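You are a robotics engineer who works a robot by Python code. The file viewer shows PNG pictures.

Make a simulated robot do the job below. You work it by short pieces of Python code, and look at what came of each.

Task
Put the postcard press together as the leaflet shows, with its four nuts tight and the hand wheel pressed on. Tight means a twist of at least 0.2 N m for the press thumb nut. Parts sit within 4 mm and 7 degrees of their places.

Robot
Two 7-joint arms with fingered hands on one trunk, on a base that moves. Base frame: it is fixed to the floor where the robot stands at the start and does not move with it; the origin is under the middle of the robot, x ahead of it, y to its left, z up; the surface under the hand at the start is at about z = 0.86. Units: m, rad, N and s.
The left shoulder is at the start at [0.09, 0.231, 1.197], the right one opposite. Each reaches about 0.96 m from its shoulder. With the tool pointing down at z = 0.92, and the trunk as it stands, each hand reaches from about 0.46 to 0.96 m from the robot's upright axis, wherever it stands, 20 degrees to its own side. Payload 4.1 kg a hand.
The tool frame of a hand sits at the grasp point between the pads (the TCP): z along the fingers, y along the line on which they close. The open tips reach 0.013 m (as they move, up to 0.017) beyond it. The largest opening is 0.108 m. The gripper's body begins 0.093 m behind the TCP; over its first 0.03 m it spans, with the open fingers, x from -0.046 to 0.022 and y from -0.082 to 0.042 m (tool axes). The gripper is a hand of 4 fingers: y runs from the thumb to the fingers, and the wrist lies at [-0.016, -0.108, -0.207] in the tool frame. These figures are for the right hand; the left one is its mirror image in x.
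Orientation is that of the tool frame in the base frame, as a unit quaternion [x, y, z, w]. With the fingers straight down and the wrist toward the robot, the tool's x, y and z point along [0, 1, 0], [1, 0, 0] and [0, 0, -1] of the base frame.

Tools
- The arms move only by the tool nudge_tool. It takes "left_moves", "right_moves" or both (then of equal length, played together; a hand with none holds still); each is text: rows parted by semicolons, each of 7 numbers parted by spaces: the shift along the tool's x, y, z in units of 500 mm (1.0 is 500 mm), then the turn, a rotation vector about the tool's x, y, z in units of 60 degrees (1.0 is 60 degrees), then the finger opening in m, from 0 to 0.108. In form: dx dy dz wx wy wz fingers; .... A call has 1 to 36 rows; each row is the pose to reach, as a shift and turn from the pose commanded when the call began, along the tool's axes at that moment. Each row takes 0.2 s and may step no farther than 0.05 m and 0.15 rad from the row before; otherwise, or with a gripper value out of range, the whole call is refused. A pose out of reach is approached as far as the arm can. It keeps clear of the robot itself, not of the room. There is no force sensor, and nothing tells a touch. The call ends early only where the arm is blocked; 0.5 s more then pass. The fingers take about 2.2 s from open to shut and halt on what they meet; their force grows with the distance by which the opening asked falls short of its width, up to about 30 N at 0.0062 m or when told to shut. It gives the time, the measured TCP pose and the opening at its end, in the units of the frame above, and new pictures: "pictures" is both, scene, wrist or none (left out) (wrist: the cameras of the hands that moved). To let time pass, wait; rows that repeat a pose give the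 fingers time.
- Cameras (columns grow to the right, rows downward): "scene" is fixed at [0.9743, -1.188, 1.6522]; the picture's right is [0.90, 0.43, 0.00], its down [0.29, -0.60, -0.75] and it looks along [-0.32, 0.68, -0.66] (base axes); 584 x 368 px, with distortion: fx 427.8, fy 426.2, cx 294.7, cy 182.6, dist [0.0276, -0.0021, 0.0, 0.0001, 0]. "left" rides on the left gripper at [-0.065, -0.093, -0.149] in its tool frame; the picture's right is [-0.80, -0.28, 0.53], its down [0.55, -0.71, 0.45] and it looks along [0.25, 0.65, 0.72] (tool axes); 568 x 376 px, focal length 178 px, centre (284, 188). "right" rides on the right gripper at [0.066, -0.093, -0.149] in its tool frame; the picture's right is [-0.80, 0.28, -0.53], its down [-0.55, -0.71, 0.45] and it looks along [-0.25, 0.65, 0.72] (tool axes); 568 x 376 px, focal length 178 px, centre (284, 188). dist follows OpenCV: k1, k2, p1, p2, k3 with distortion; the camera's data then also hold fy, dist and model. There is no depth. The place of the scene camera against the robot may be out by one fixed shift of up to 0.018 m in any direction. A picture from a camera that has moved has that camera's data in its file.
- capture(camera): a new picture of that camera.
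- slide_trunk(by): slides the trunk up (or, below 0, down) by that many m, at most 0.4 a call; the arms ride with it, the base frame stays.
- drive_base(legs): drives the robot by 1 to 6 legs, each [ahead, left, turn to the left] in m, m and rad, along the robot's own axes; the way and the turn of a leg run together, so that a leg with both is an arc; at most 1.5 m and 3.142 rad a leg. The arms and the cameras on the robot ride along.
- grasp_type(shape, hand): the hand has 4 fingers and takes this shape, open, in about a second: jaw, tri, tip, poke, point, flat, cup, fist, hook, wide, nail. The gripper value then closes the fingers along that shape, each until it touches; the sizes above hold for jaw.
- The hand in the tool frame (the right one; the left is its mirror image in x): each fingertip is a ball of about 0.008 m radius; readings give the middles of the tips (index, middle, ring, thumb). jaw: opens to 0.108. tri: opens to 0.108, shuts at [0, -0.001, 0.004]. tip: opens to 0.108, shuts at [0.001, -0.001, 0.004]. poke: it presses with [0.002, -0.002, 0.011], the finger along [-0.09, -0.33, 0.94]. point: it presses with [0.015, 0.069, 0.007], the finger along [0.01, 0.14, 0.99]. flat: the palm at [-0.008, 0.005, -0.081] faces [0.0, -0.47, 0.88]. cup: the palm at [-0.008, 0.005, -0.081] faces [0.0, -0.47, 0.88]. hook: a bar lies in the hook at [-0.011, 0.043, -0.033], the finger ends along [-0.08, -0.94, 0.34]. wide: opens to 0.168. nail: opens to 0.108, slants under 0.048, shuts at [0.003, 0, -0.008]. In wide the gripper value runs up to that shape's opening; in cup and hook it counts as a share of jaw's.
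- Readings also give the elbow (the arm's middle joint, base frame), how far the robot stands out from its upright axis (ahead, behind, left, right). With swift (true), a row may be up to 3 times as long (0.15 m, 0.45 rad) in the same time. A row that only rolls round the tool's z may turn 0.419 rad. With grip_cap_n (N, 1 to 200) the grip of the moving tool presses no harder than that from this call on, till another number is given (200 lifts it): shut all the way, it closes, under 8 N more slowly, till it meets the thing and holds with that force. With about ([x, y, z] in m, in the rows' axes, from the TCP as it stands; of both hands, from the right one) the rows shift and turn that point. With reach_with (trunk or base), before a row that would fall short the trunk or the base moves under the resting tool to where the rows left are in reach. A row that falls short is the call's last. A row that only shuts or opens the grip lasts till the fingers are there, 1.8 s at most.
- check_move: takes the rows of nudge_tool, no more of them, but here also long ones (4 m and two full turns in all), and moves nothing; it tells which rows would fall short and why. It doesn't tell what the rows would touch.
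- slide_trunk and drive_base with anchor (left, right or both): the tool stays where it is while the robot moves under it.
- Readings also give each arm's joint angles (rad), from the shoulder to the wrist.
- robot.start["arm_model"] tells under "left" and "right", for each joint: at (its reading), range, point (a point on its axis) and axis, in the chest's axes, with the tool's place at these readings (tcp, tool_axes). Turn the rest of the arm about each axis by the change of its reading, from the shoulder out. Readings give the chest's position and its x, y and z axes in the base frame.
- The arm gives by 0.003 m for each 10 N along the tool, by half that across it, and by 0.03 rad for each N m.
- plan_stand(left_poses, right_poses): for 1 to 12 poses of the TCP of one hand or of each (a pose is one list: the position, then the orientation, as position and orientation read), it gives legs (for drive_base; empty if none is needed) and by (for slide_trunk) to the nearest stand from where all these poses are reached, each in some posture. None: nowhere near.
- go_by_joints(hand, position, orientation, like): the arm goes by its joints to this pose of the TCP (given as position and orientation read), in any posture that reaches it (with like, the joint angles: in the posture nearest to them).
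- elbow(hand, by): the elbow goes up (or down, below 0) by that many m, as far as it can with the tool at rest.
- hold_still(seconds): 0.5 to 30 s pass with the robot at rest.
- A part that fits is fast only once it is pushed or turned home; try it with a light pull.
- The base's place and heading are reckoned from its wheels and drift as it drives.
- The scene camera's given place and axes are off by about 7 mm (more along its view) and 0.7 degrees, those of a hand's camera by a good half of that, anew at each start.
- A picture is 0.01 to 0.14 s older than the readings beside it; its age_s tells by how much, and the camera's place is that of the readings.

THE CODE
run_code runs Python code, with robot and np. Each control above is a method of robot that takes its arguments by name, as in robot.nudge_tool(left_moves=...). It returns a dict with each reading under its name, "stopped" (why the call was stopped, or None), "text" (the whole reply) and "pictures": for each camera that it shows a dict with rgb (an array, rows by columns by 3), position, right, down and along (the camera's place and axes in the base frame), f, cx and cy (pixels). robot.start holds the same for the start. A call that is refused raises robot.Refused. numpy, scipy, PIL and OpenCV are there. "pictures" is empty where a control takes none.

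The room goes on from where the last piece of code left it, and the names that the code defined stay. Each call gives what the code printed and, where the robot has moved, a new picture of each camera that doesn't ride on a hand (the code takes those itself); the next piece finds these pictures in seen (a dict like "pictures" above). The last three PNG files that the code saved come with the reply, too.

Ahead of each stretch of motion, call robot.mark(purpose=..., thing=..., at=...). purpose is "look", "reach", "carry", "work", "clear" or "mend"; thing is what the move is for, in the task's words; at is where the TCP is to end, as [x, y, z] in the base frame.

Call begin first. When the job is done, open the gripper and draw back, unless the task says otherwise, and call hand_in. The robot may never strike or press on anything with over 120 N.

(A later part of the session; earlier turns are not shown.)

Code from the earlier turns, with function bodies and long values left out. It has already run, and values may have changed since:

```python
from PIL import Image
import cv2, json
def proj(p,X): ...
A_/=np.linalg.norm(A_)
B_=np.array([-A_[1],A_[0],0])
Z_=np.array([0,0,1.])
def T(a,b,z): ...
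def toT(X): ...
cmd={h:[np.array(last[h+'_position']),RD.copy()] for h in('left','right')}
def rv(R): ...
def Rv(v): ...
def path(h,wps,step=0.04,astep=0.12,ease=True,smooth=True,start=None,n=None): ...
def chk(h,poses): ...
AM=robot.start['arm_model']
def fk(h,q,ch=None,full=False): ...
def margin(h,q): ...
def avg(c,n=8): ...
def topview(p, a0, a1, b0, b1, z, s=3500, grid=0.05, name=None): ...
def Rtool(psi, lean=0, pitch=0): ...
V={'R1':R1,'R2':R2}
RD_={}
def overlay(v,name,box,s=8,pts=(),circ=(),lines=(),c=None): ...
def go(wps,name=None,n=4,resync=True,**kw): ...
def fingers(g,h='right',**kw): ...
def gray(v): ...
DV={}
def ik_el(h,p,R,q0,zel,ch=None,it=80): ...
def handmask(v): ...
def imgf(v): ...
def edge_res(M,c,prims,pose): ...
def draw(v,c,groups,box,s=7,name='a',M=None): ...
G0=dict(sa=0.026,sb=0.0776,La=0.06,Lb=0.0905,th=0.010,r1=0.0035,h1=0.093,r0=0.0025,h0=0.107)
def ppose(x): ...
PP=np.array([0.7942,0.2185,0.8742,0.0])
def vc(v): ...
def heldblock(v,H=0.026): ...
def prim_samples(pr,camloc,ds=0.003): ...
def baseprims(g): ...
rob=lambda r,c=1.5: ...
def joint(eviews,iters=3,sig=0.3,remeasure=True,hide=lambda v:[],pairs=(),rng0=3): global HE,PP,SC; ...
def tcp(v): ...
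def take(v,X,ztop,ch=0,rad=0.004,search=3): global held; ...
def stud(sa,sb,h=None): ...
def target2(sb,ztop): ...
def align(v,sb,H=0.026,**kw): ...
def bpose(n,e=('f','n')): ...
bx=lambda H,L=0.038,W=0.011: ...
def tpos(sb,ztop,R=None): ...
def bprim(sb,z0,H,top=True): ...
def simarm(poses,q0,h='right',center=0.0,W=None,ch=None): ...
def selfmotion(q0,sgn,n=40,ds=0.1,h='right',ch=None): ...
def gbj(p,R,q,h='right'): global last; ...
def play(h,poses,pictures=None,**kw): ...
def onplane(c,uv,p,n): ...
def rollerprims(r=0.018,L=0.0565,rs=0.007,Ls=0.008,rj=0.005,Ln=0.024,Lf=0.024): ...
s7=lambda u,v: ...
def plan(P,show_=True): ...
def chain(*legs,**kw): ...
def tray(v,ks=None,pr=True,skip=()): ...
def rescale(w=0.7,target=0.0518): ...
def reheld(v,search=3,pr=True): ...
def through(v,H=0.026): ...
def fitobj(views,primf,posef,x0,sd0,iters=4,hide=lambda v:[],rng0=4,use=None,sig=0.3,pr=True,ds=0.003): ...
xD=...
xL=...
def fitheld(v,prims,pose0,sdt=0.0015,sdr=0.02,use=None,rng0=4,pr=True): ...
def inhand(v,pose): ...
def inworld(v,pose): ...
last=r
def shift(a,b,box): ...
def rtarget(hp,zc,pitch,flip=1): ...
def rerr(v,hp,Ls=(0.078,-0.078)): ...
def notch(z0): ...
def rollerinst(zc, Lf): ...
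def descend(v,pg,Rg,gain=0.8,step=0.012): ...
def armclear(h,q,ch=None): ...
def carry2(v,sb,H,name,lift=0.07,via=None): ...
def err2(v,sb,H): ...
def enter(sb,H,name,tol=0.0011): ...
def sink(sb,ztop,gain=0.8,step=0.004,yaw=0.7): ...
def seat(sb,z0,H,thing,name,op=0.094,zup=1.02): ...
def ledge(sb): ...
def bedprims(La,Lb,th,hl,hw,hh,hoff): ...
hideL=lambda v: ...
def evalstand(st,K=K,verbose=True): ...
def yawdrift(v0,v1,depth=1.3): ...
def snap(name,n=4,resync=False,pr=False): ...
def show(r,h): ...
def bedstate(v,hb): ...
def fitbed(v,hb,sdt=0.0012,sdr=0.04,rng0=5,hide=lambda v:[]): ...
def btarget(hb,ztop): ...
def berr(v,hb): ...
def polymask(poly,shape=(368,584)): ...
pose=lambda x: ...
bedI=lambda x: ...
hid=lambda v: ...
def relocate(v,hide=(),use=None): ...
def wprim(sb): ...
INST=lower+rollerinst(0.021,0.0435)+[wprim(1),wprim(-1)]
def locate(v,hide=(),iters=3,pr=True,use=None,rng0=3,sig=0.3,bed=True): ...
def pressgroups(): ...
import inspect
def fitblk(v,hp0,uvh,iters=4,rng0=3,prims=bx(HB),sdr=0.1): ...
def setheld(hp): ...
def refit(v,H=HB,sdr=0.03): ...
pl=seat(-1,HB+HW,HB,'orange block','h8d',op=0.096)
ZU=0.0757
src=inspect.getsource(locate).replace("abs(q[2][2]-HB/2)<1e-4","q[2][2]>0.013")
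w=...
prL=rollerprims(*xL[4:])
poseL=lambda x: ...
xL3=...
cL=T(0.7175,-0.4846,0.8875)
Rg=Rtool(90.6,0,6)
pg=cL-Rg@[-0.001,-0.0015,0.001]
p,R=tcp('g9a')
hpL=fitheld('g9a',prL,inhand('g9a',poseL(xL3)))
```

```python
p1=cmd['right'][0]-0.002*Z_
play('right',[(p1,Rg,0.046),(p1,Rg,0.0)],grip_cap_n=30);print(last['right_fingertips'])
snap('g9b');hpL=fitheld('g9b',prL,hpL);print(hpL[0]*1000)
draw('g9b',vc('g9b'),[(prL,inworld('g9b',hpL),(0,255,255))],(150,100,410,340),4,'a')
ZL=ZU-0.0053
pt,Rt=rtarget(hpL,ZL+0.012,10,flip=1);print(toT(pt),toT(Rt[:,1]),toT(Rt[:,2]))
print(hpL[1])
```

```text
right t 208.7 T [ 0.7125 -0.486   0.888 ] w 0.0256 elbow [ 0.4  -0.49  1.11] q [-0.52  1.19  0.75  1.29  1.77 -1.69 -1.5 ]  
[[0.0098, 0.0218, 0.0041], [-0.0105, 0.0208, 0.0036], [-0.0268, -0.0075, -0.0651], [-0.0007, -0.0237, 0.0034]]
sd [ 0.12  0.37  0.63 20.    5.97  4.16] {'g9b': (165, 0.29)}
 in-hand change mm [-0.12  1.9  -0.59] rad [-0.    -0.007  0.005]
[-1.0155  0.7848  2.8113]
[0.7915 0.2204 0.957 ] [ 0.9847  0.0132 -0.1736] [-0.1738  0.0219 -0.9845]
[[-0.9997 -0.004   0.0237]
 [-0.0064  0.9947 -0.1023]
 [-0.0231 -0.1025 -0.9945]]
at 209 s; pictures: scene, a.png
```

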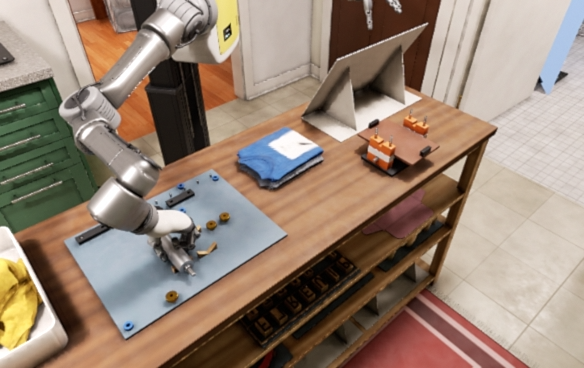

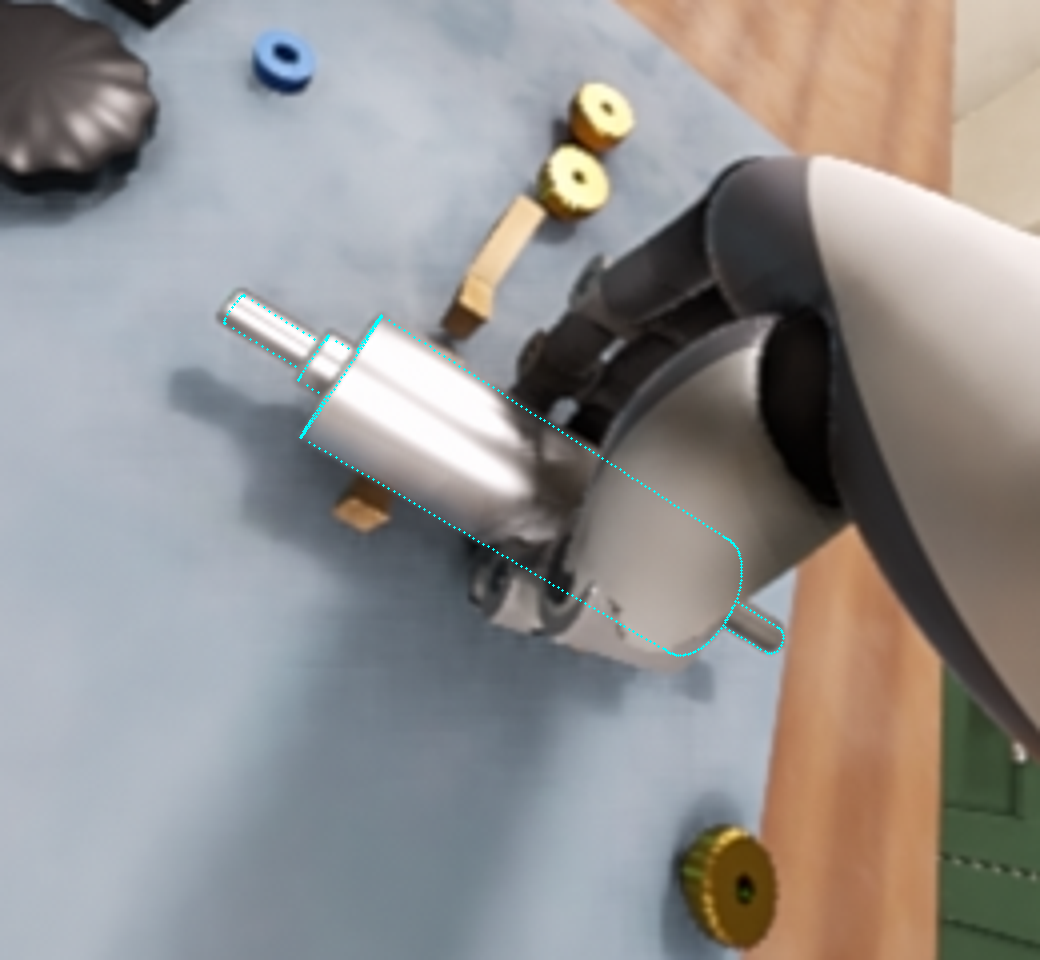

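```python
prD=rollerprims(*xD[4:])
for v in ['g3b','g3c','g3d','g3g','h3a','h3d']:
    h=fitheld(v,prD,(np.array([-0.001,0,0.004 if v in('g3b','g3c','g3d') else 0.001]),hpL[1]),pr=False,sdt=0.004);print(v,(h[0]*1000).round(1),RD_[v][0]['right_fingertips'])
h=fitheld('g9b',prL,(np.array([-0.001,0,0.001]),hpL[1]),pr=False,sdt=0.004);print((h[0]*1000).round(1))
tray('g9b');p,R=tcp('g9b');print((R.T@(cL-p)*1000).round(1))
```

```text
g3b [ 0.5 -0.9  9.2] [[0.0087, 0.0192, 0.0051], [-0.009, 0.0202, 0.0038], [-0.0271, -0.0069, -0.0608], [-0.0019, -0.027, 0.0035]]
g3c [ 0.3 -2.6  7.3] [[0.0097, 0.0193, 0.0043], [-0.008, 0.0182, 0.0033], [-0.0276, -0.0044, -0.0711], [-0.0023, -0.0262, 0.003]]
g3d [ 0.3 -2.4  7.7] [[0.0101, 0.0195, 0.0043], [-0.008, 0.0182, 0.0033], [-0.0276, -0.0044, -0.0711], [-0.0023, -0.0262, 0.003]]
g3g [-0.4 -0.8  0.6] [[0.008, 0.0192, 0.004], [-0.0105, 0.0191, 0.0037], [-0.0276, -0.0043, -0.0713], [-0.0019, -0.0246, 0.0033]]
h3a [-0.3 -1.7 -0.7] [[0.0104, 0.0189, 0.0038], [-0.0105, 0.0191, 0.0037], [-0.0276, -0.0043, -0.0713], [-0.0019, -0.0246, 0.0033]]
h3d [-0.  -0.6 -0. ] [[0.0104, 0.0189, 0.0038], [-0.0098, 0.019, 0.0051], [-0.0276, -0.0043, -0.0713], [-0.0019, -0.0246, 0.0033]]
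[-1.   0.9  2.9]
g9b shift T mm [ 2.312   0.2665 -0.7223] res {'N1': [-0.5, -0.3], 'N2': [-0.4, -0.2], 'N4': [0.9, 0.0], 'P1': [-0.0, 0.0], 'P2': [-0.3, -0.0], 'P3': [0.2, 0.1], 'T1l': [0.2, 0.2], 'T1r': [0.0, 0.2]}
[-0.6 -0.5 -0.4]
at 209 s; pictures: none, as the robot has not moved
```

```python
hpL=(np.array([-0.0008,0.0,0.001]),hpL[1])
pt,Rt=rtarget(hpL,ZL+0.022,10,flip=1)
cmd['right'][0]=0.5*(cmd['right'][0]+tcp('g9b')[0])
w=[(cmd['right'][0]+0.07*Z_,),(T(0.73,-0.28,1.01),Rtool(55,0,8)),(T(0.785,0.03,1.025),Rt),(np.r_[pt[:2],1.022]-0.02*B_,Rt),(pt+0.03*Z_,Rt),(pt,Rt)]
P=path('right',w);Q=plan(P+path('right',[(pt-0.022*Z_,Rt)],start=(pt,Rt)))
assert min(armclear('right',q) for q in Q)>0.02
robot.mark(purpose='carry',thing='light roller',at=(pt-0.022*Z_).tolist())
play('right',P);snap('h9a');print(last['right_fingertips'])
locate('h9a',hide=[(prL,inworld('h9a',hpL))]);hpL=fitheld('h9a',prL,hpL,sdt=0.002);print(hpL[0]*1000);rerr('h9a',hpL)
draw('h9a',vc('h9a'),[(baseprims(G0)+INST,ppose(PP),(0,255,0)),(prL,inworld('h9a',hpL),(0,255,255))],(170,120,410,340),4,'a')
```

```text
rows 24 err 0.0 end q [ 0.95  0.84 -0.85  1.67  0.78 -1.67  1.5 ] min margin [0.52 0.84 1.67 0.35 1.04 0.22 1.51] j6 -1.78 -1.11 j2max 1.72 elbow end [ 0.63 -0.12  1.1 ] min elbow z 1.099 leaf 0.063
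right t 214.2 T [0.7933 0.2177 0.9694] w 0.0249 elbow [ 0.64 -0.13  1.11] q [ 0.98  0.87 -0.83  1.71  0.81 -1.71  1.51]  
[[0.0098, 0.0218, 0.0041], [-0.0105, 0.0208, 0.0036], [-0.0276, -0.0052, -0.0707], [-0.001, -0.0235, 0.0025]]
h9a shift [ 0.33 -1.12 -0.31] sd [0.21 0.18 0.35] n 132 103 med 0.31 0.49
sd [ 0.12  0.38  0.7  20.    6.77  4.46] {'h9a': (178, 0.3)}
 in-hand change mm [ 0.42  0.14 -0.69] rad [ 0.     0.009 -0.015]
[-0.3816  0.1416  0.3091]
 centre [ 1.2  1.3 94.5] ends [array([  1.9, -76.7,  93.5]), array([ 0.6, 79.3, 95.4])]
at 214 s; pictures: scene, a.png
```

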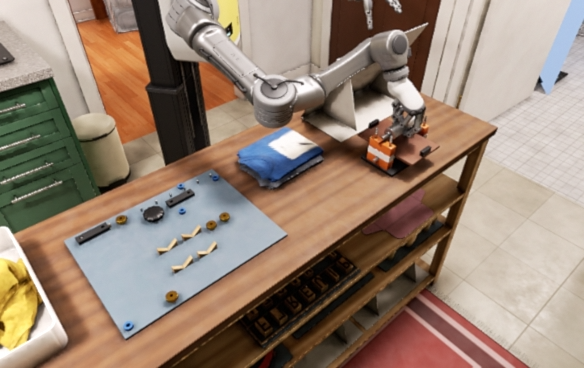

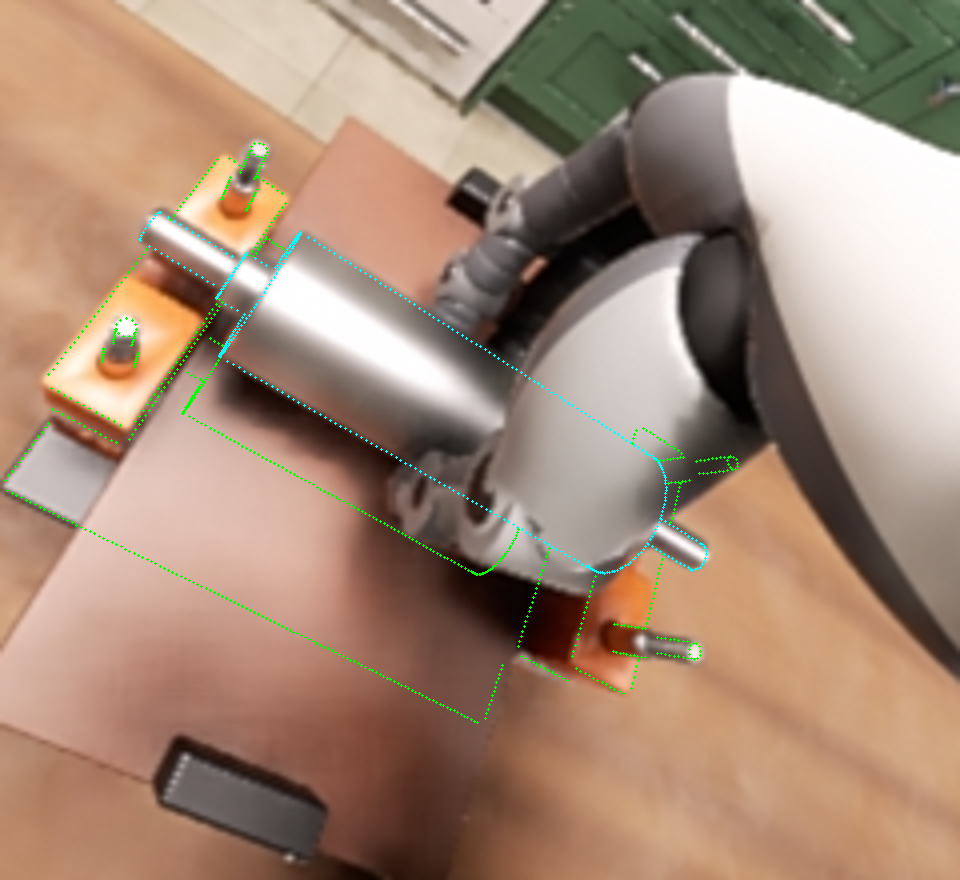

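```python
cmd['right']=list(tcp('h9a'));p0,R0_=cmd['right']
pt,Rt=rtarget(hpL,0.083,10,flip=1);pt[:2]=p0[:2]+0.75*(pt[:2]-p0[:2]);Rt=R0_@Rv(0.75*rv(R0_.T@Rt))
play('right',[(np.r_[pt[:2],z],Rt,0.0) for z in np.linspace(p0[2],pt[2],4)[1:]]);snap('h9b')
locate('h9b',hide=[(prL,inworld('h9b',hpL))]);hpL=fitheld('h9b',prL,hpL,sdt=0.001);print(hpL[0]*1000);rerr('h9b',hpL)
draw('h9b',vc('h9b'),[(baseprims(G0)+INST,ppose(PP),(0,255,0)),(prL,inworld('h9b',hpL),(0,255,255))],(170,120,410,340),4,'a')
```

```text
right t 215.3 T [0.7916 0.2159 0.9557] w 0.0249 elbow [ 0.63 -0.13  1.11] q [ 0.96  0.86 -0.84  1.71  0.8  -1.7   1.52]  
h9b shift [ 0.26 -1.49 -0.79] sd [0.2  0.17 0.33] n 137 96 med 0.26 0.45
sd [ 0.13  0.32  0.56 19.99  6.04  4.42] {'h9b': (182, 0.22)}
 in-hand change mm [-0.13  0.36 -0.39] rad [ 0.    -0.007 -0.011]
[-0.516   0.4996 -0.0855]
 centre [-0.3 -0.2 82.7] ends [array([  0.9, -78.2,  82.8]), array([-1.5, 77.8, 82.7])]
at 215 s; pictures: scene, a.png
```

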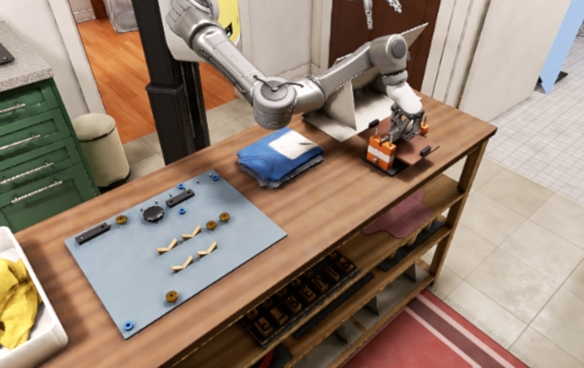

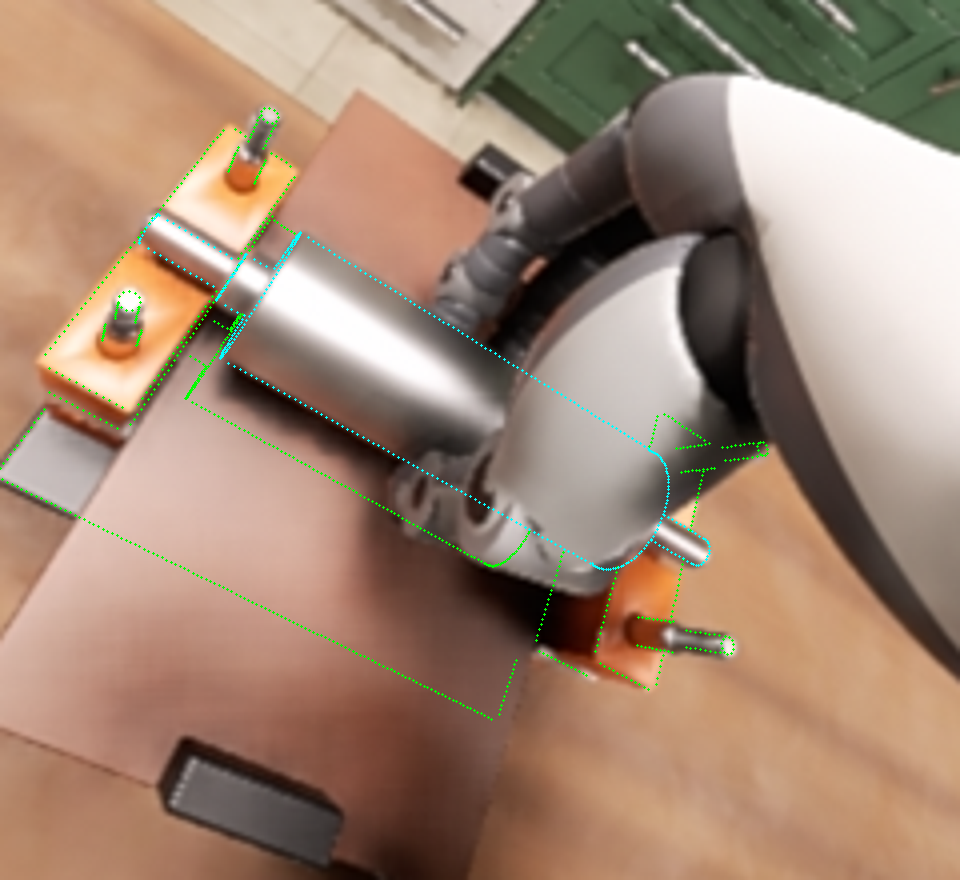

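```python
cmd['right']=list(tcp('h9b'));p0,R0_=cmd['right']
pt,Rt=rtarget(hpL,ZL+0.0003,10,flip=1);pt[:2]=p0[:2]+0.7*(pt[:2]-p0[:2]);Rt=R0_@Rv(0.6*rv(R0_.T@Rt))
play('right',[(np.r_[pt[:2],z],Rt,0.0) for z in np.linspace(p0[2],pt[2],5)[1:]]);snap('h9c')
locate('h9c',hide=[(prL,inworld('h9c',hpL))]);hpL=fitheld('h9c',prL,hpL,sdt=0.001);print(hpL[0]*1000);rerr('h9c',hpL);print(last['right_fingertips'])
Image.fromarray(overlay('h9c',None,(170,120,410,340),4,c=vc('h9c'))).save('a.png')
```

```text
right t 216.7 T [0.7932 0.2172 0.945 ] w 0.0251 elbow [ 0.63 -0.13  1.1 ] q [ 0.95  0.85 -0.85  1.7   0.78 -1.69  1.52]  
h9c shift [ 0.11 -1.02  0.2 ] sd [0.19 0.16 0.26] n 149 98 med 0.19 0.48
sd [ 0.13  0.34  0.6  19.99  6.41  4.16] {'h9c': (172, 0.28)}
 in-hand change mm [-0.41 -0.06 -0.67] rad [ 0.001  0.024 -0.01 ]
[-0.9255  0.4365 -0.7556]
 centre [ 0.7 -0.7 73.1] ends [array([  2. , -78.7,  71.2]), array([-0.6, 77.2, 75. ])]
[[0.0088, 0.0197, 0.0036], [-0.0105, 0.0208, 0.0036], [-0.0276, -0.0052, -0.0707], [-0.0003, -0.0238, 0.0031]]
at 217 s; pictures: scene, a.png
```

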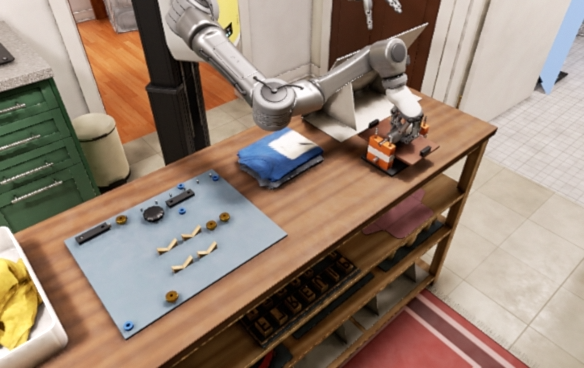

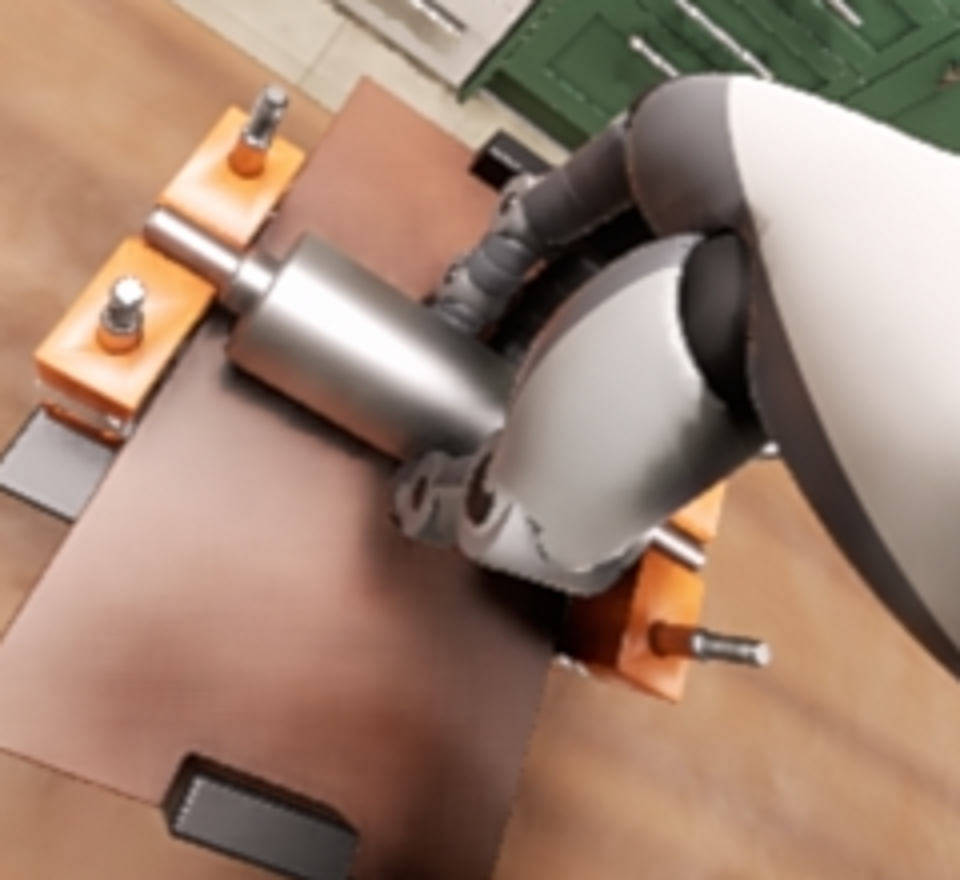

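```python
p1=cmd['right'][0]-0.0015*Z_;R1=cmd['right'][1]
play('right',[(p1,R1,0.0)])
pl=np.r_[p1[:2],1.02]
robot.mark(purpose='clear',thing='light roller',at=pl.tolist())
fingers(0.046);snap('h9d')
locate('h9d',hide=[(prL,inworld('h9d',hpL))]);hp=fitheld('h9d',prL,hpL,sdt=0.002);rerr('h9d',hp)
Image.fromarray(overlay('h9d',None,(170,120,410,340),4,c=vc('h9d'))).save('a.png')
V['S9']=avg('scene',8)
Image.fromarray(overlay('S9',None,(350,95,445,180),10,c=vc('S9'))).save('b.png')
```

```text
right t 217.3 T [0.791  0.2163 0.9439] w 0.0251 elbow [ 0.63 -0.13  1.1 ] q [ 0.95  0.85 -0.85  1.7   0.78 -1.69  1.53]  
right t 218.8 T [0.7909 0.2167 0.944 ] w 0.0475 elbow [ 0.63 -0.13  1.1 ] q [ 0.95  0.85 -0.85  1.7   0.78 -1.69  1.52]  
[[0.0089, 0.0309, 0.0034], [-0.0106, 0.031, 0.0039], [-0.0265, -0.008, -0.0615], [-0.0034, -0.032, 0.0035]]
h9d shift [ 0.57 -0.27 -0.74] sd [0.18 0.16 0.26] n 145 93 med 0.17 0.47
sd [ 0.12  0.36  0.67 20.    6.6   4.21] {'h9d': (188, 0.2)}
 in-hand change mm [0.22 0.15 0.88] rad [-0.    -0.018  0.019]
 centre [ 0.2 -0.6 70.2] ends [array([  0. , -78.6,  70.2]), array([ 0.3, 77.4, 70.3])]
at 219 s; pictures: scene, a.png, b.png
```

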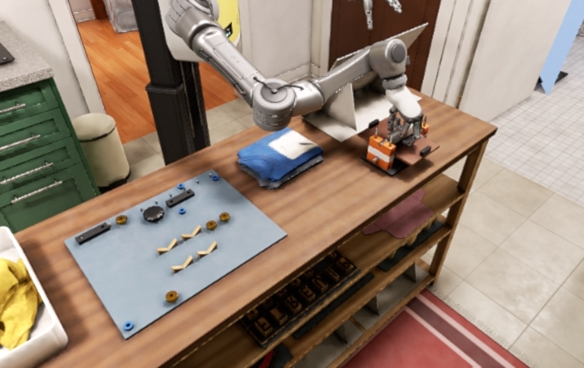

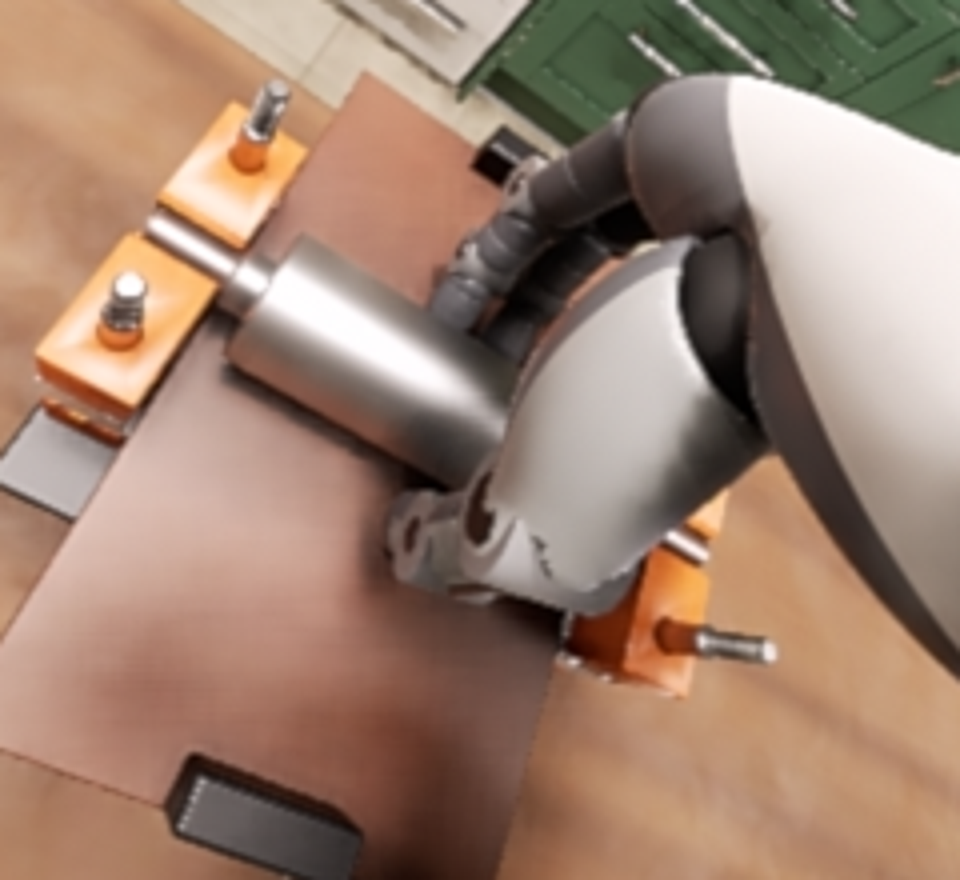

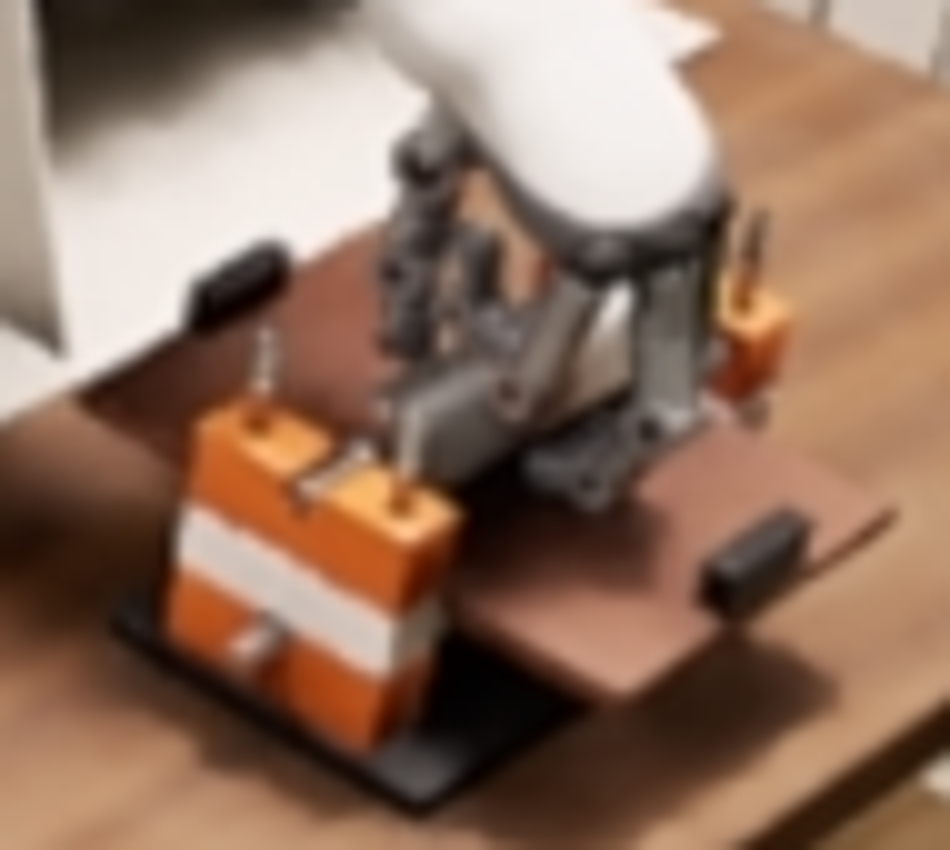

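```python
INST+=rollerinst(ZL,0.0215)
ims=[]
for v in ['g9h','g9a','g7h','g6h','g3h','g4h']:
    c=vc(v);u=proj(c,T(0.567,-0.46,0.88));print(v,u,np.linalg.norm(c['position']-T(0.567,-0.46,0.88)))
    if 0<u[0]<568 and 0<u[1]<376:
        x,y=int(np.clip(u[0]-45,0,478)),int(np.clip(u[1]-45,0,286));ims.append(overlay(v,None,(x,y,x+90,y+90),5,c=c))
while len(ims)<6: ims.append(np.zeros_like(ims[0]))
Image.fromarray(np.vstack([np.hstack(ims[:3]),np.hstack(ims[3:6])])).save('a.png')
topview(vc('g9h')|{'rgb':V['g9h']['rgb']},0.48,0.64,-0.60,-0.23,0.8772,s=3500,name='b')
```

```text
g9h [159.2827 150.7307] 0.24996925316168803
g9a [161.5294 125.6684] 0.21730650772209995
g7h [381.3547 530.1897] 0.262456742798331
g6h [-58.7399 443.2233] 0.28109072800236967
g3h [110.1321 194.9627] 0.23799165645742001
g4h [350.7604 342.8564] 0.23265801459812052
at 219 s; pictures: a.png, b.png
```

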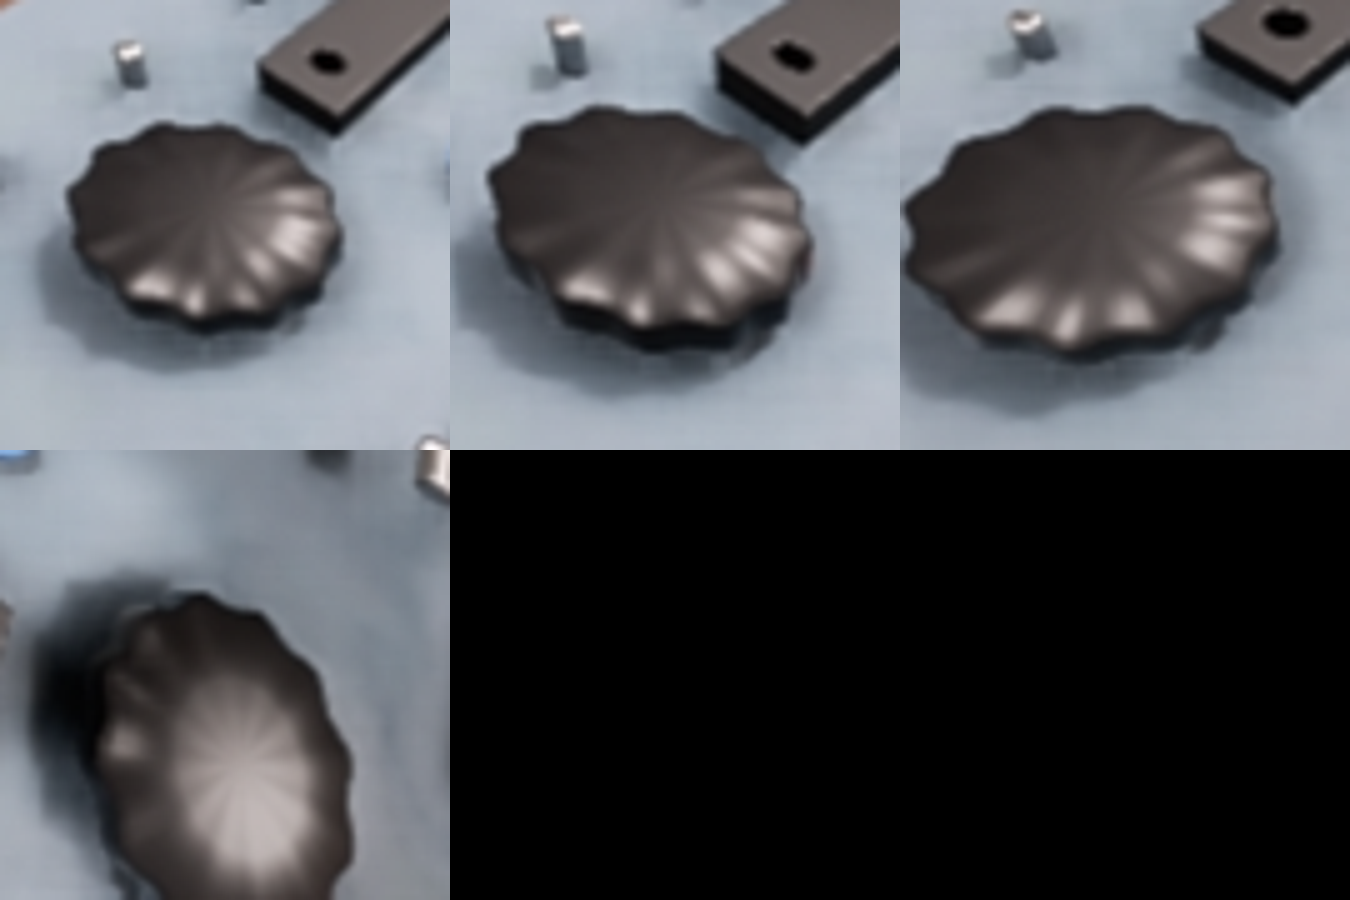

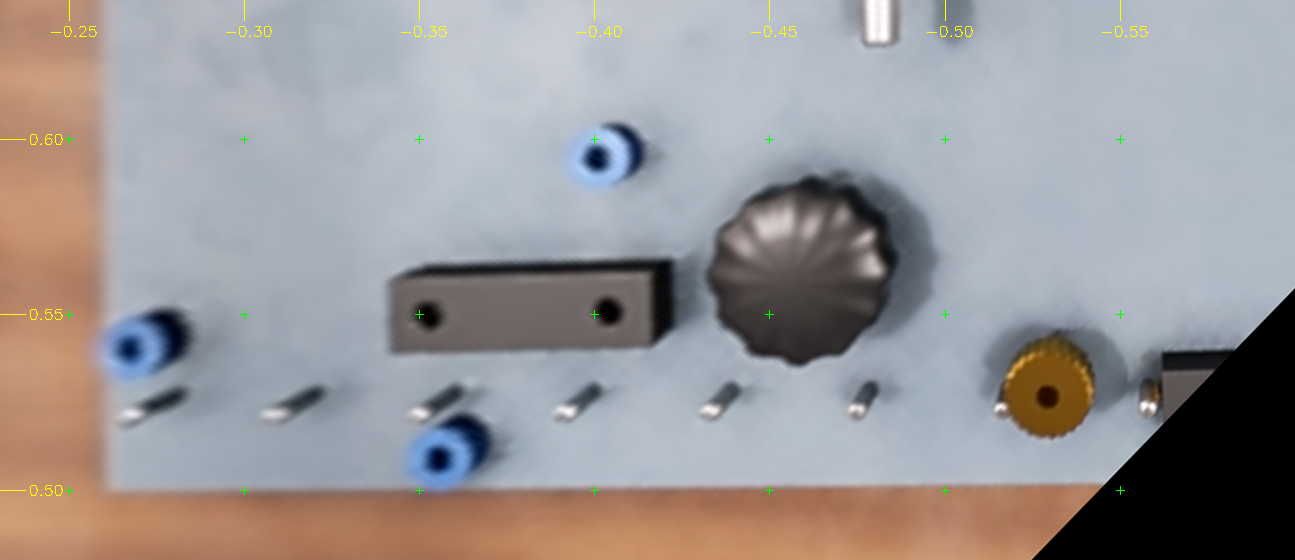

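```python
TR=np.array([A_,B_,Z_]).T
def inview(v,X,m=25):
    c=vc(v)
    if (X-c['position'])@c['along']<0.05: return False
    u=proj(c,X);return m<u[0]<568-m and m<u[1]<376-m and (v[0]=='S' or not handmask(v)[int(u[1]),int(u[0])])
tv=[v for v in V if v[0] in 'gR' and v in DV or v[0]=='R']
vw=[v for v in tv if inview(v,T(0.567,-0.46,0.885))];print(vw)
prW=lambda x:[('cyl',[0,0,-x[4]/2],2,x[3],x[4]/2,(-1,1))]
poW=lambda x:(T(*x[:3]),TR)
xW=fitobj(vw+['S8'],prW,poW,np.array([0.567,-0.461,0.885,0.024,0.009]),np.array([0.005,0.005,0.008,0.003,0.005]),rng0=5,iters=5,sig=0.6);print(xW)
ims=[]
for v in vw[:11]+['S8']:
    c=vc(v);u=proj(c,T(*xW[:3]));h=int(np.clip(0.04*c['f']/((T(*xW[:3])-c['position'])@c['along']),16,50));x,y=int(np.clip(u[0]-h,0,568-2*h)),int(np.clip(u[1]-h,0,368-2*h))
    ims.append(cv2.resize(draw(v,c,[(prW(xW),poW(xW),(0,255,255))],(x,y,x+2*h,y+2*h),300/(2*h),None),(300,300)))
while len(ims)<12: ims.append(np.zeros_like(ims[0]))
Image.fromarray(np.vstack([np.hstack(ims[i:i+4]) for i in (0,4,8)])).save('a.png')
prS=lambda x:[('box',[0,0,-x[6]/2],np.array([x[4],x[5],x[6]/2]))]
poS=lambda x:(T(*x[:3]),TR@Rv([0,0,x[3]]))
vs=[v for v in tv if inview(v,T(0.5507,-0.378,0.877))]
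xS1=fitobj(vs,prS,poS,np.array([0.5507,-0.378,0.8772,np.pi/2+0.02,0.038,0.011,0.012]),np.array([0.002,0.002,0.002,0.03,0.002,0.002,0.003]));print(xS1)
vs=[v for v in tv if inview(v,T(0.526,-0.575,0.877),10)];print(vs)
xS2=fitobj(vs+['S8'],prS,poS,np.r_[0.526,-0.599,xS1[2],np.pi/2,xS1[4:]],np.array([0.002,0.002,0.0005,0.03,0.0002,0.0002,0.0002]));print(xS2)
```

```text
['R1', 'R2', 'g3h', 'g3b', 'g3c', 'g3d', 'g3e', 'g3f', 'g3g', 'g4h', 'g4b', 'g9h', 'g9a', 'g9b']
sd [0.11 0.09 0.23 0.07 0.47] {'R1': (119, 0.57), 'R2': (120, 0.3), 'g3h': (99, 0.46), 'g3b': (76, 0.53), 'g3c': (97, 0.47), 'g3d': (97, 0.49), 'g3e': (88, 0.39), 'g3f': (82, 0.55), 'g3g': (99, 0.51), 'g4h': (63, 0.5), 'g4b': (61, 0.61), 'g9h': (107, 0.56), 'g9a': (105, 0.47), 'g9b': (107, 0.5), 'S8': (122, 0.1)}
[ 0.5635 -0.4599  0.8806  0.025   0.0087]
sd [0.04 0.13 0.12 1.93 0.12 0.05 0.23] {'R1': (87, 0.45), 'R2': (87, 0.49), 'g2j': (54, 0.08), 'g2b': (56, 0.08), 'g3h': (86, 0.59), 'g3b': (86, 0.46), 'g3c': (86, 0.21), 'g3d': (86, 0.24), 'g3e': (86, 0.7), 'g3f': (86, 0.34), 'g3g': (86, 0.22), 'g4h': (73, 0.27), 'g4b': (79, 0.2), 'g9h': (87, 0.84), 'g9a': (87, 1.06), 'g9b': (86, 1.01)}
[ 0.551  -0.378   0.8759  1.5926  0.0379  0.0109  0.0101]
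['R1']
sd [ 0.34  0.42  0.33 12.23  0.18  0.16  0.19] {'R1': (38, 0.38), 'S8': (87, 0.08)}
[ 0.5239 -0.6011  0.8756  1.5999  0.038   0.0108  0.0101]
at 219 s; pictures: a.png
```

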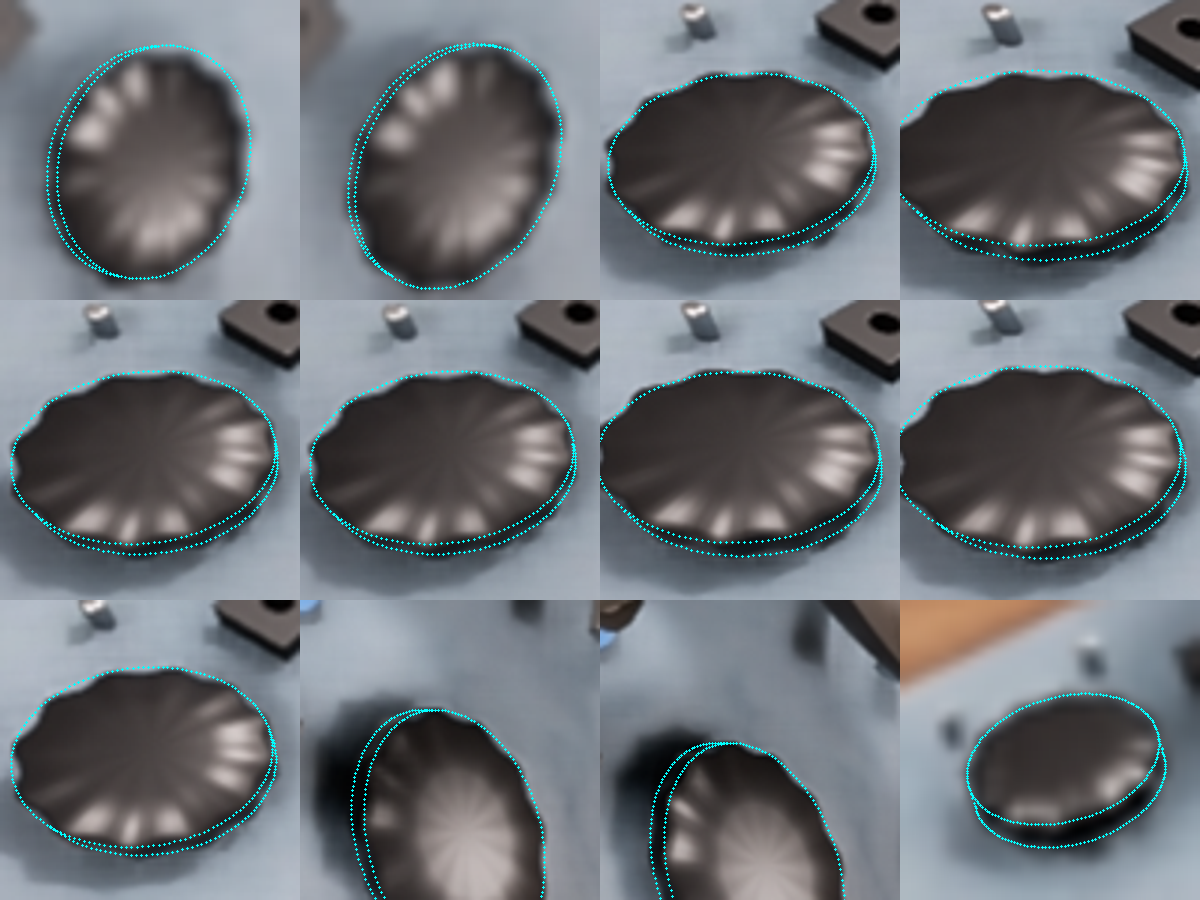

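```python
HS=0.0102;ZM=0.8657
def sgrasp(x,off=0.024):
    c,Rs=poS(x);psi=np.degrees(x[3])-90;Rg=Rtool(psi,0,-1)
    return c-off*Rs[:,0]-0.0018*Z_-Rg@[-0.0005,0,0.0037],Rg
def splace(sb,ztop,off=0.024):
    Rg=Rtool(90*sb+np.degrees(PP[3]),0,-1);c=(stud(1,sb)+stud(-1,sb))/2;c[2]=ztop
    return c-off*Rg[:,0]-0.0018*Z_-Rg@[-0.0005,0,0.0037],Rg
def planq(P,q0):
    Q=simarm(P,q0);err=max(np.linalg.norm(fk('right',q)[0]-p[0])+0.3*np.linalg.norm(rv(fk('right',q)[1].T@p[1])) for q,p in zip(Q,P))
    el=np.array([toT(fk('right',q,None,True)[2][3]) for q in Q])
    print('rows',len(P),'err',round(err,4),'end q',Q[-1].round(2),'min margin',np.min([margin('right',q) for q in Q],0).round(2),'elbow end',el[-1].round(2),'z',el[:,2].min().round(2),el[:,2].max().round(2),'leaf',round(min(armclear('right',q) for q in Q),3))
    return Q
for xs in (xS1,xS2):
    pg,Rg=sgrasp(xs)
    P=path('right',[(pl,),(T(0.78,0.0,1.03),Rtool(0,8,5)),(T(0.70,-0.28,0.98),Rtool(0,4,2)),(pg+0.06*Z_,Rg),(pg,Rg)]);Q=planq(P,last['right_joint angles'])
    for sb in (1,-1):
        pt,Rt=splace(sb,PP[2]+ZU+HS)
        P2=path('right',[(pg+0.06*Z_,Rg),(T(0.74,-0.25,0.99),Rtool(20*sb,0,0)),(T(0.79,0.0,1.02),Rtool(65*sb,0,0)),(pt+0.055*Z_,Rt),(pt,Rt)],start=(pg,Rg));print('  ',sb,end=' ');planq(P2,Q[-1])
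```

```text
rows 23 err 0.0041 end q [-1.09  0.59  0.7   2.39  0.72 -0.96  0.53] min margin [0.   0.88 1.71 0.05 1.87 0.22 1.45] elbow end [ 0.1  -0.48  1.08] z 1.08 1.25 leaf 0.067
   1 rows 25 err 0.0054 end q [ 1.03  0.79 -0.69  1.3   1.42 -1.17 -0.38] min margin [0.   0.8  1.7  0.05 1.35 0.77 2.35] elbow end [ 0.63 -0.09  1.12] z 1.1 1.28 leaf 0.112
   -1 rows 21 err 0.0524 end q [ 1.48  0.89 -1.58  1.49  1.66 -1.93  3.  ] min margin [0.   1.02 0.99 0.03 1.18 0.   0.  ] elbow end [ 0.64 -0.06  1.26] z 1.09 1.28 leaf 0.098
rows 28 err 0.0041 end q [-1.08  0.6   1.06  1.81  1.39 -0.97 -0.28] min margin [0.   0.89 1.41 0.18 1.42 0.22 1.45] elbow end [ 0.11 -0.49  1.09] z 1.09 1.25 leaf 0.067
   1 rows 30 err 0.0006 end q [ 1.02  0.78 -0.67  1.3   1.4  -1.18 -0.38] min margin [0.   0.95 1.4  0.27 1.37 0.76 2.41] elbow end [ 0.63 -0.09  1.11] z 1.1 1.23 leaf 0.112
   -1 rows 26 err 0.0524 end q [ 1.48  0.89 -1.58  1.49  1.66 -1.93  3.  ] min margin [0.   1.01 0.99 0.18 1.18 0.   0.  ] elbow end [ 0.64 -0.06  1.26] z 1.09 1.28 leaf 0.098
at 219 s; pictures: none, as the robot has not moved
```

```python
print(AM['right']['range'])
pg,Rg=sgrasp(xS2)
for via in ([(T(0.78,0.0,1.02),Rtool(0,8,5)),(T(0.72,-0.33,0.97),Rtool(0,10,0)),(T(0.60,-0.56,0.945),Rtool(0,4,-1),0.034)],
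            [(T(0.78,0.0,1.02),Rtool(0,12,5)),(T(0.74,-0.33,0.97),Rtool(-10,20,0)),(T(0.62,-0.57,0.945),Rtool(-5,8,-1),0.034)]):
    P=path('right',[(pl,)]+via+[(pg+0.04*Z_,Rg,0.034),(pg,Rg)]);Q=planq(P,last['right_joint angles']);print(Q[::2].round(2))
    print(chk('right',P))
```

```text
[[-1.15192, 2.96706], [-0.40143, 2.56563], [-2.56563, 2.56563], [0.03491, 2.51327], [-2.86234, 2.86234], [-2.00713, 2.00713], [-3.00197, 3.00197]]
rows 28 err 0.0036 end q [-1.1   0.61  1.05  1.81  1.41 -0.94 -0.28] min margin [0.   0.9  1.45 0.25 1.41 0.22 1.45] elbow end [ 0.11 -0.49  1.1 ] z 1.1 1.25 leaf 0.067
[[ 0.97  0.85 -0.84  1.69  0.8  -1.7   1.51]
 [ 1.01  0.92 -0.77  1.77  0.88 -1.78  1.5 ]
 [ 0.83  1.11 -0.66  1.97  0.9  -1.72  1.52]
 [ 0.61  1.31 -0.51  2.12  0.93 -1.57  1.52]
 [ 0.27  1.54 -0.31  2.22  0.97 -1.33  1.52]
 [-0.41  1.65  0.2   2.25  0.95 -1.1   1.5 ]
 [-0.66  1.4   0.51  2.26  0.92 -1.14  1.26]
 [-0.82  1.23  0.68  2.23  0.96 -1.08  1.04]
 [-0.94  1.1   0.8   2.17  1.04 -1.    0.82]
 [-1.06  0.99  0.9   2.14  1.13 -0.94  0.62]
 [-1.15  0.9   0.97  2.07  1.25 -0.89  0.39]
 [-1.15  0.8   1.04  1.96  1.36 -0.92  0.13]
 [-1.15  0.68  1.09  1.89  1.42 -0.96 -0.12]
 [-1.12  0.61  1.06  1.83  1.42 -0.95 -0.26]]
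every row is in reach
right fingertips at the last pose, as now bent (base frame): [[0.259, -0.787, 0.877], [0.251, -0.805, 0.877], [0.208, -0.805, 0.941], [0.196, -0.775, 0.877]]
{'stopped': None, 'text': 'every row is in reach\nright fingertips at the last pose, as now bent (base frame): [[0.259, -0.787, 0.877], [0.251, -0.805, 0.877], [0.208, -0.805, 0.941], [0.196, -0.775, 0.877]]', 'every row is in reach': '', 'right fingertips at the last pose, as now bent (base frame)': [[0.259, -0.787, 0.877], [0.251, -0.805, 0.877], [0.208, -0.805, 0.941], [0.196, -0.775, 0.877]], 'pictures': {}}
rows 29 err 0.0051 end q [-1.11  0.61  1.04  1.81  1.41 -0.93 -0.27] min margin [0.   0.95 1.46 0.27 1.41 0.23 1.42] elbow end [ 0.11 -0.49  1.1 ] z 1.1 1.23 leaf 0.067
[[ 0.97  0.85 -0.84  1.69  0.8  -1.7   1.51]
 [ 1.01  0.92 -0.77  1.76  0.88 -1.78  1.5 ]
 [ 0.82  1.11 -0.65  1.98  0.9  -1.7   1.53]
 [ 0.58  1.31 -0.49  2.13  0.93 -1.53  1.53]
 [ 0.21  1.52 -0.26  2.21  0.96 -1.27  1.55]
 [-0.37  1.58  0.2   2.24  0.93 -1.09  1.55]
 [-0.63  1.37  0.49  2.24  0.91 -1.09  1.37]
 [-0.78  1.21  0.65  2.2   0.94 -1.03  1.2 ]
 [-0.89  1.09  0.76  2.12  1.02 -0.94  1.03]
 [-1.02  1.02  0.86  2.09  1.13 -0.89  0.81]
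 [-1.13  0.95  0.93  2.02  1.26 -0.84  0.58]
 [-1.15  0.88  1.    1.92  1.37 -0.86  0.3 ]
 [-1.15  0.77  1.06  1.86  1.43 -0.92  0.03]
 [-1.15  0.63  1.11  1.85  1.45 -0.97 -0.24]
 [-1.11  0.61  1.04  1.81  1.41 -0.93 -0.27]]
every row is in reach
right fingertips at the last pose, as now bent (base frame): [[0.259, -0.787, 0.877], [0.251, -0.805, 0.877], [0.208, -0.805, 0.941], [0.196, -0.775, 0.877]]
{'stopped': None, 'text': 'every row is in reach\nright fingertips at the last pose, as now bent (base frame): [[0.259, -0.787, 0.877], [0.251, -0.805, 0.877], [0.208, -0.805, 0.941], [0.196, -0.775, 0.877]]', 'every row is in reach': '', 'right fingertips at the last pose, as now bent (base frame)': [[0.259, -0.787, 0.877], [0.251, -0.805, 0.877], [0.208, -0.805, 0.941], [0.196, -0.775, 0.877]], 'pictures': {}}
at 219 s; pictures: scene
```

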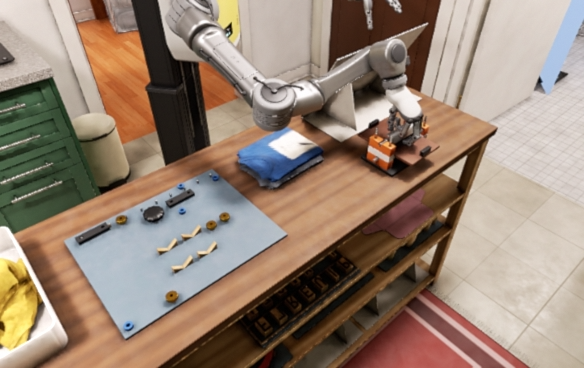

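```python
q0=np.array(last['right_joint angles'])
via=[(T(0.78,0.03,1.015),Rtool(0,8,5)),(T(0.73,-0.30,0.95),Rtool(0,6,0)),(T(0.60,-0.56,0.93),Rtool(0,2,-1),0.034)]
P=path('right',[(np.r_[pl[:2],1.01],)]+via+[(pg+0.035*Z_,Rg,0.034),(pg,Rg)])
for ze in (1.10,1.06,1.03):
    q1,e=ik_el('right',*cmd['right'],q0,ze);print(ze,q1.round(2),round(e,4));Q=planq(P,q1);print('  j2max',Q[:,1].max().round(2),'max step',np.abs(np.diff(Q,axis=0)).max().round(2))
```

```text
1.1 [ 0.95  0.84 -0.85  1.67  0.78 -1.67  1.52] 0.0
rows 28 err 0.0068 end q [-1.11  0.61  1.04  1.81  1.41 -0.93 -0.27] min margin [0.   0.88 1.47 0.26 1.42 0.24 1.43] elbow end [ 0.11 -0.49  1.1 ] z 1.1 1.26 leaf 0.067
  j2max 1.69 max step 0.39
1.06 [ 0.86  0.73 -0.68  1.65  0.64 -1.77  1.4 ] 0.0
rows 28 err 0.0 end q [-1.09  0.6   1.06  1.81  1.4  -0.96 -0.28] min margin [0.02 1.   1.45 0.24 1.43 0.13 1.6 ] elbow end [ 0.11 -0.49  1.09] z 1.07 1.11 leaf 0.06
  j2max 1.23 max step 0.16
1.03 [ 0.81  0.63 -0.54  1.62  0.52 -1.83  1.29] 0.0
rows 28 err 0.0 end q [-0.91  0.52  1.2   1.81  1.29 -1.18 -0.34] min margin [0.21 0.92 1.32 0.25 1.54 0.05 1.72] elbow end [ 0.13 -0.46  1.03] z 1.0 1.06 leaf 0.051
  j2max 0.99 max step 0.12
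at 219 s; pictures: none, as the robot has not moved
```

```python
go([(np.r_[pl[:2],1.0],)])
robot.mark(purpose='reach',thing='black strap',at=pg.tolist())
last=robot.elbow(hand='right',by=-0.04);show(last,'right')
via=[(T(0.785,0.12,1.02),Rtool(0,8,8)),(T(0.73,-0.30,0.96),Rtool(0,6,0)),(T(0.60,-0.56,0.935),Rtool(0,2,-1),0.034)]
P=path('right',via+[(pg+0.042*Z_,Rg,0.034),(pg+0.028*Z_,Rg,0.034)]);Q=plan(P)
play('right',P);snap('g10h');tray('g10h')
draw('g10h',vc('g10h'),[(prS(xS2),poS(xS2),(0,255,255))],(170,120,410,340),4,'a')
Image.fromarray(V['g10h']['rgb']).resize((1136,752),Image.LANCZOS).save('b.png');print(last['right_fingertips'])
```

```text
right t 219.8 T [0.7911 0.2155 1.003 ] w 0.0475 elbow [ 0.64 -0.13  1.13] q [ 1.03  0.89 -0.81  1.73  0.87 -1.78  1.52]  
right t 220.7 T [0.7926 0.2157 1.0028] w 0.0475 elbow [ 0.63 -0.11  1.09] q [ 0.96  0.79 -0.66  1.71  0.75 -1.87  1.42]  
rows 26 err 0.0 end q [-1.13  0.62  1.11  1.85  1.43 -0.99 -0.24] min margin [0.01 1.02 1.44 0.24 1.42 0.16 1.57] j6 -1.84 -0.99 j2max 1.3 elbow end [ 0.1  -0.49  1.11] min elbow z 1.08 leaf 0.08
right t 226.4 T [ 0.5226 -0.626   0.911 ] w 0.0329 elbow [ 0.13 -0.47  1.02] q [-0.88  0.52  1.31  1.86  1.28 -1.31 -0.3 ]  
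g10h shift T mm [ 2.8124  0.1296 -0.0711] res {'N1': [-0.9, -0.1], 'N2': [-0.4, 0.3], 'N3': [0.1, 0.1], 'P3': [-0.1, -0.1], 'T1l': [0.2, -0.4], 'T1r': [0.4, 0.1]}
[[0.0091, 0.0254, 0.0036], [-0.0103, 0.0246, 0.0043], [-0.0275, -0.0084, -0.0592], [-0.0021, -0.025, 0.0027]]
at 226 s; pictures: scene, a.png, b.png
```

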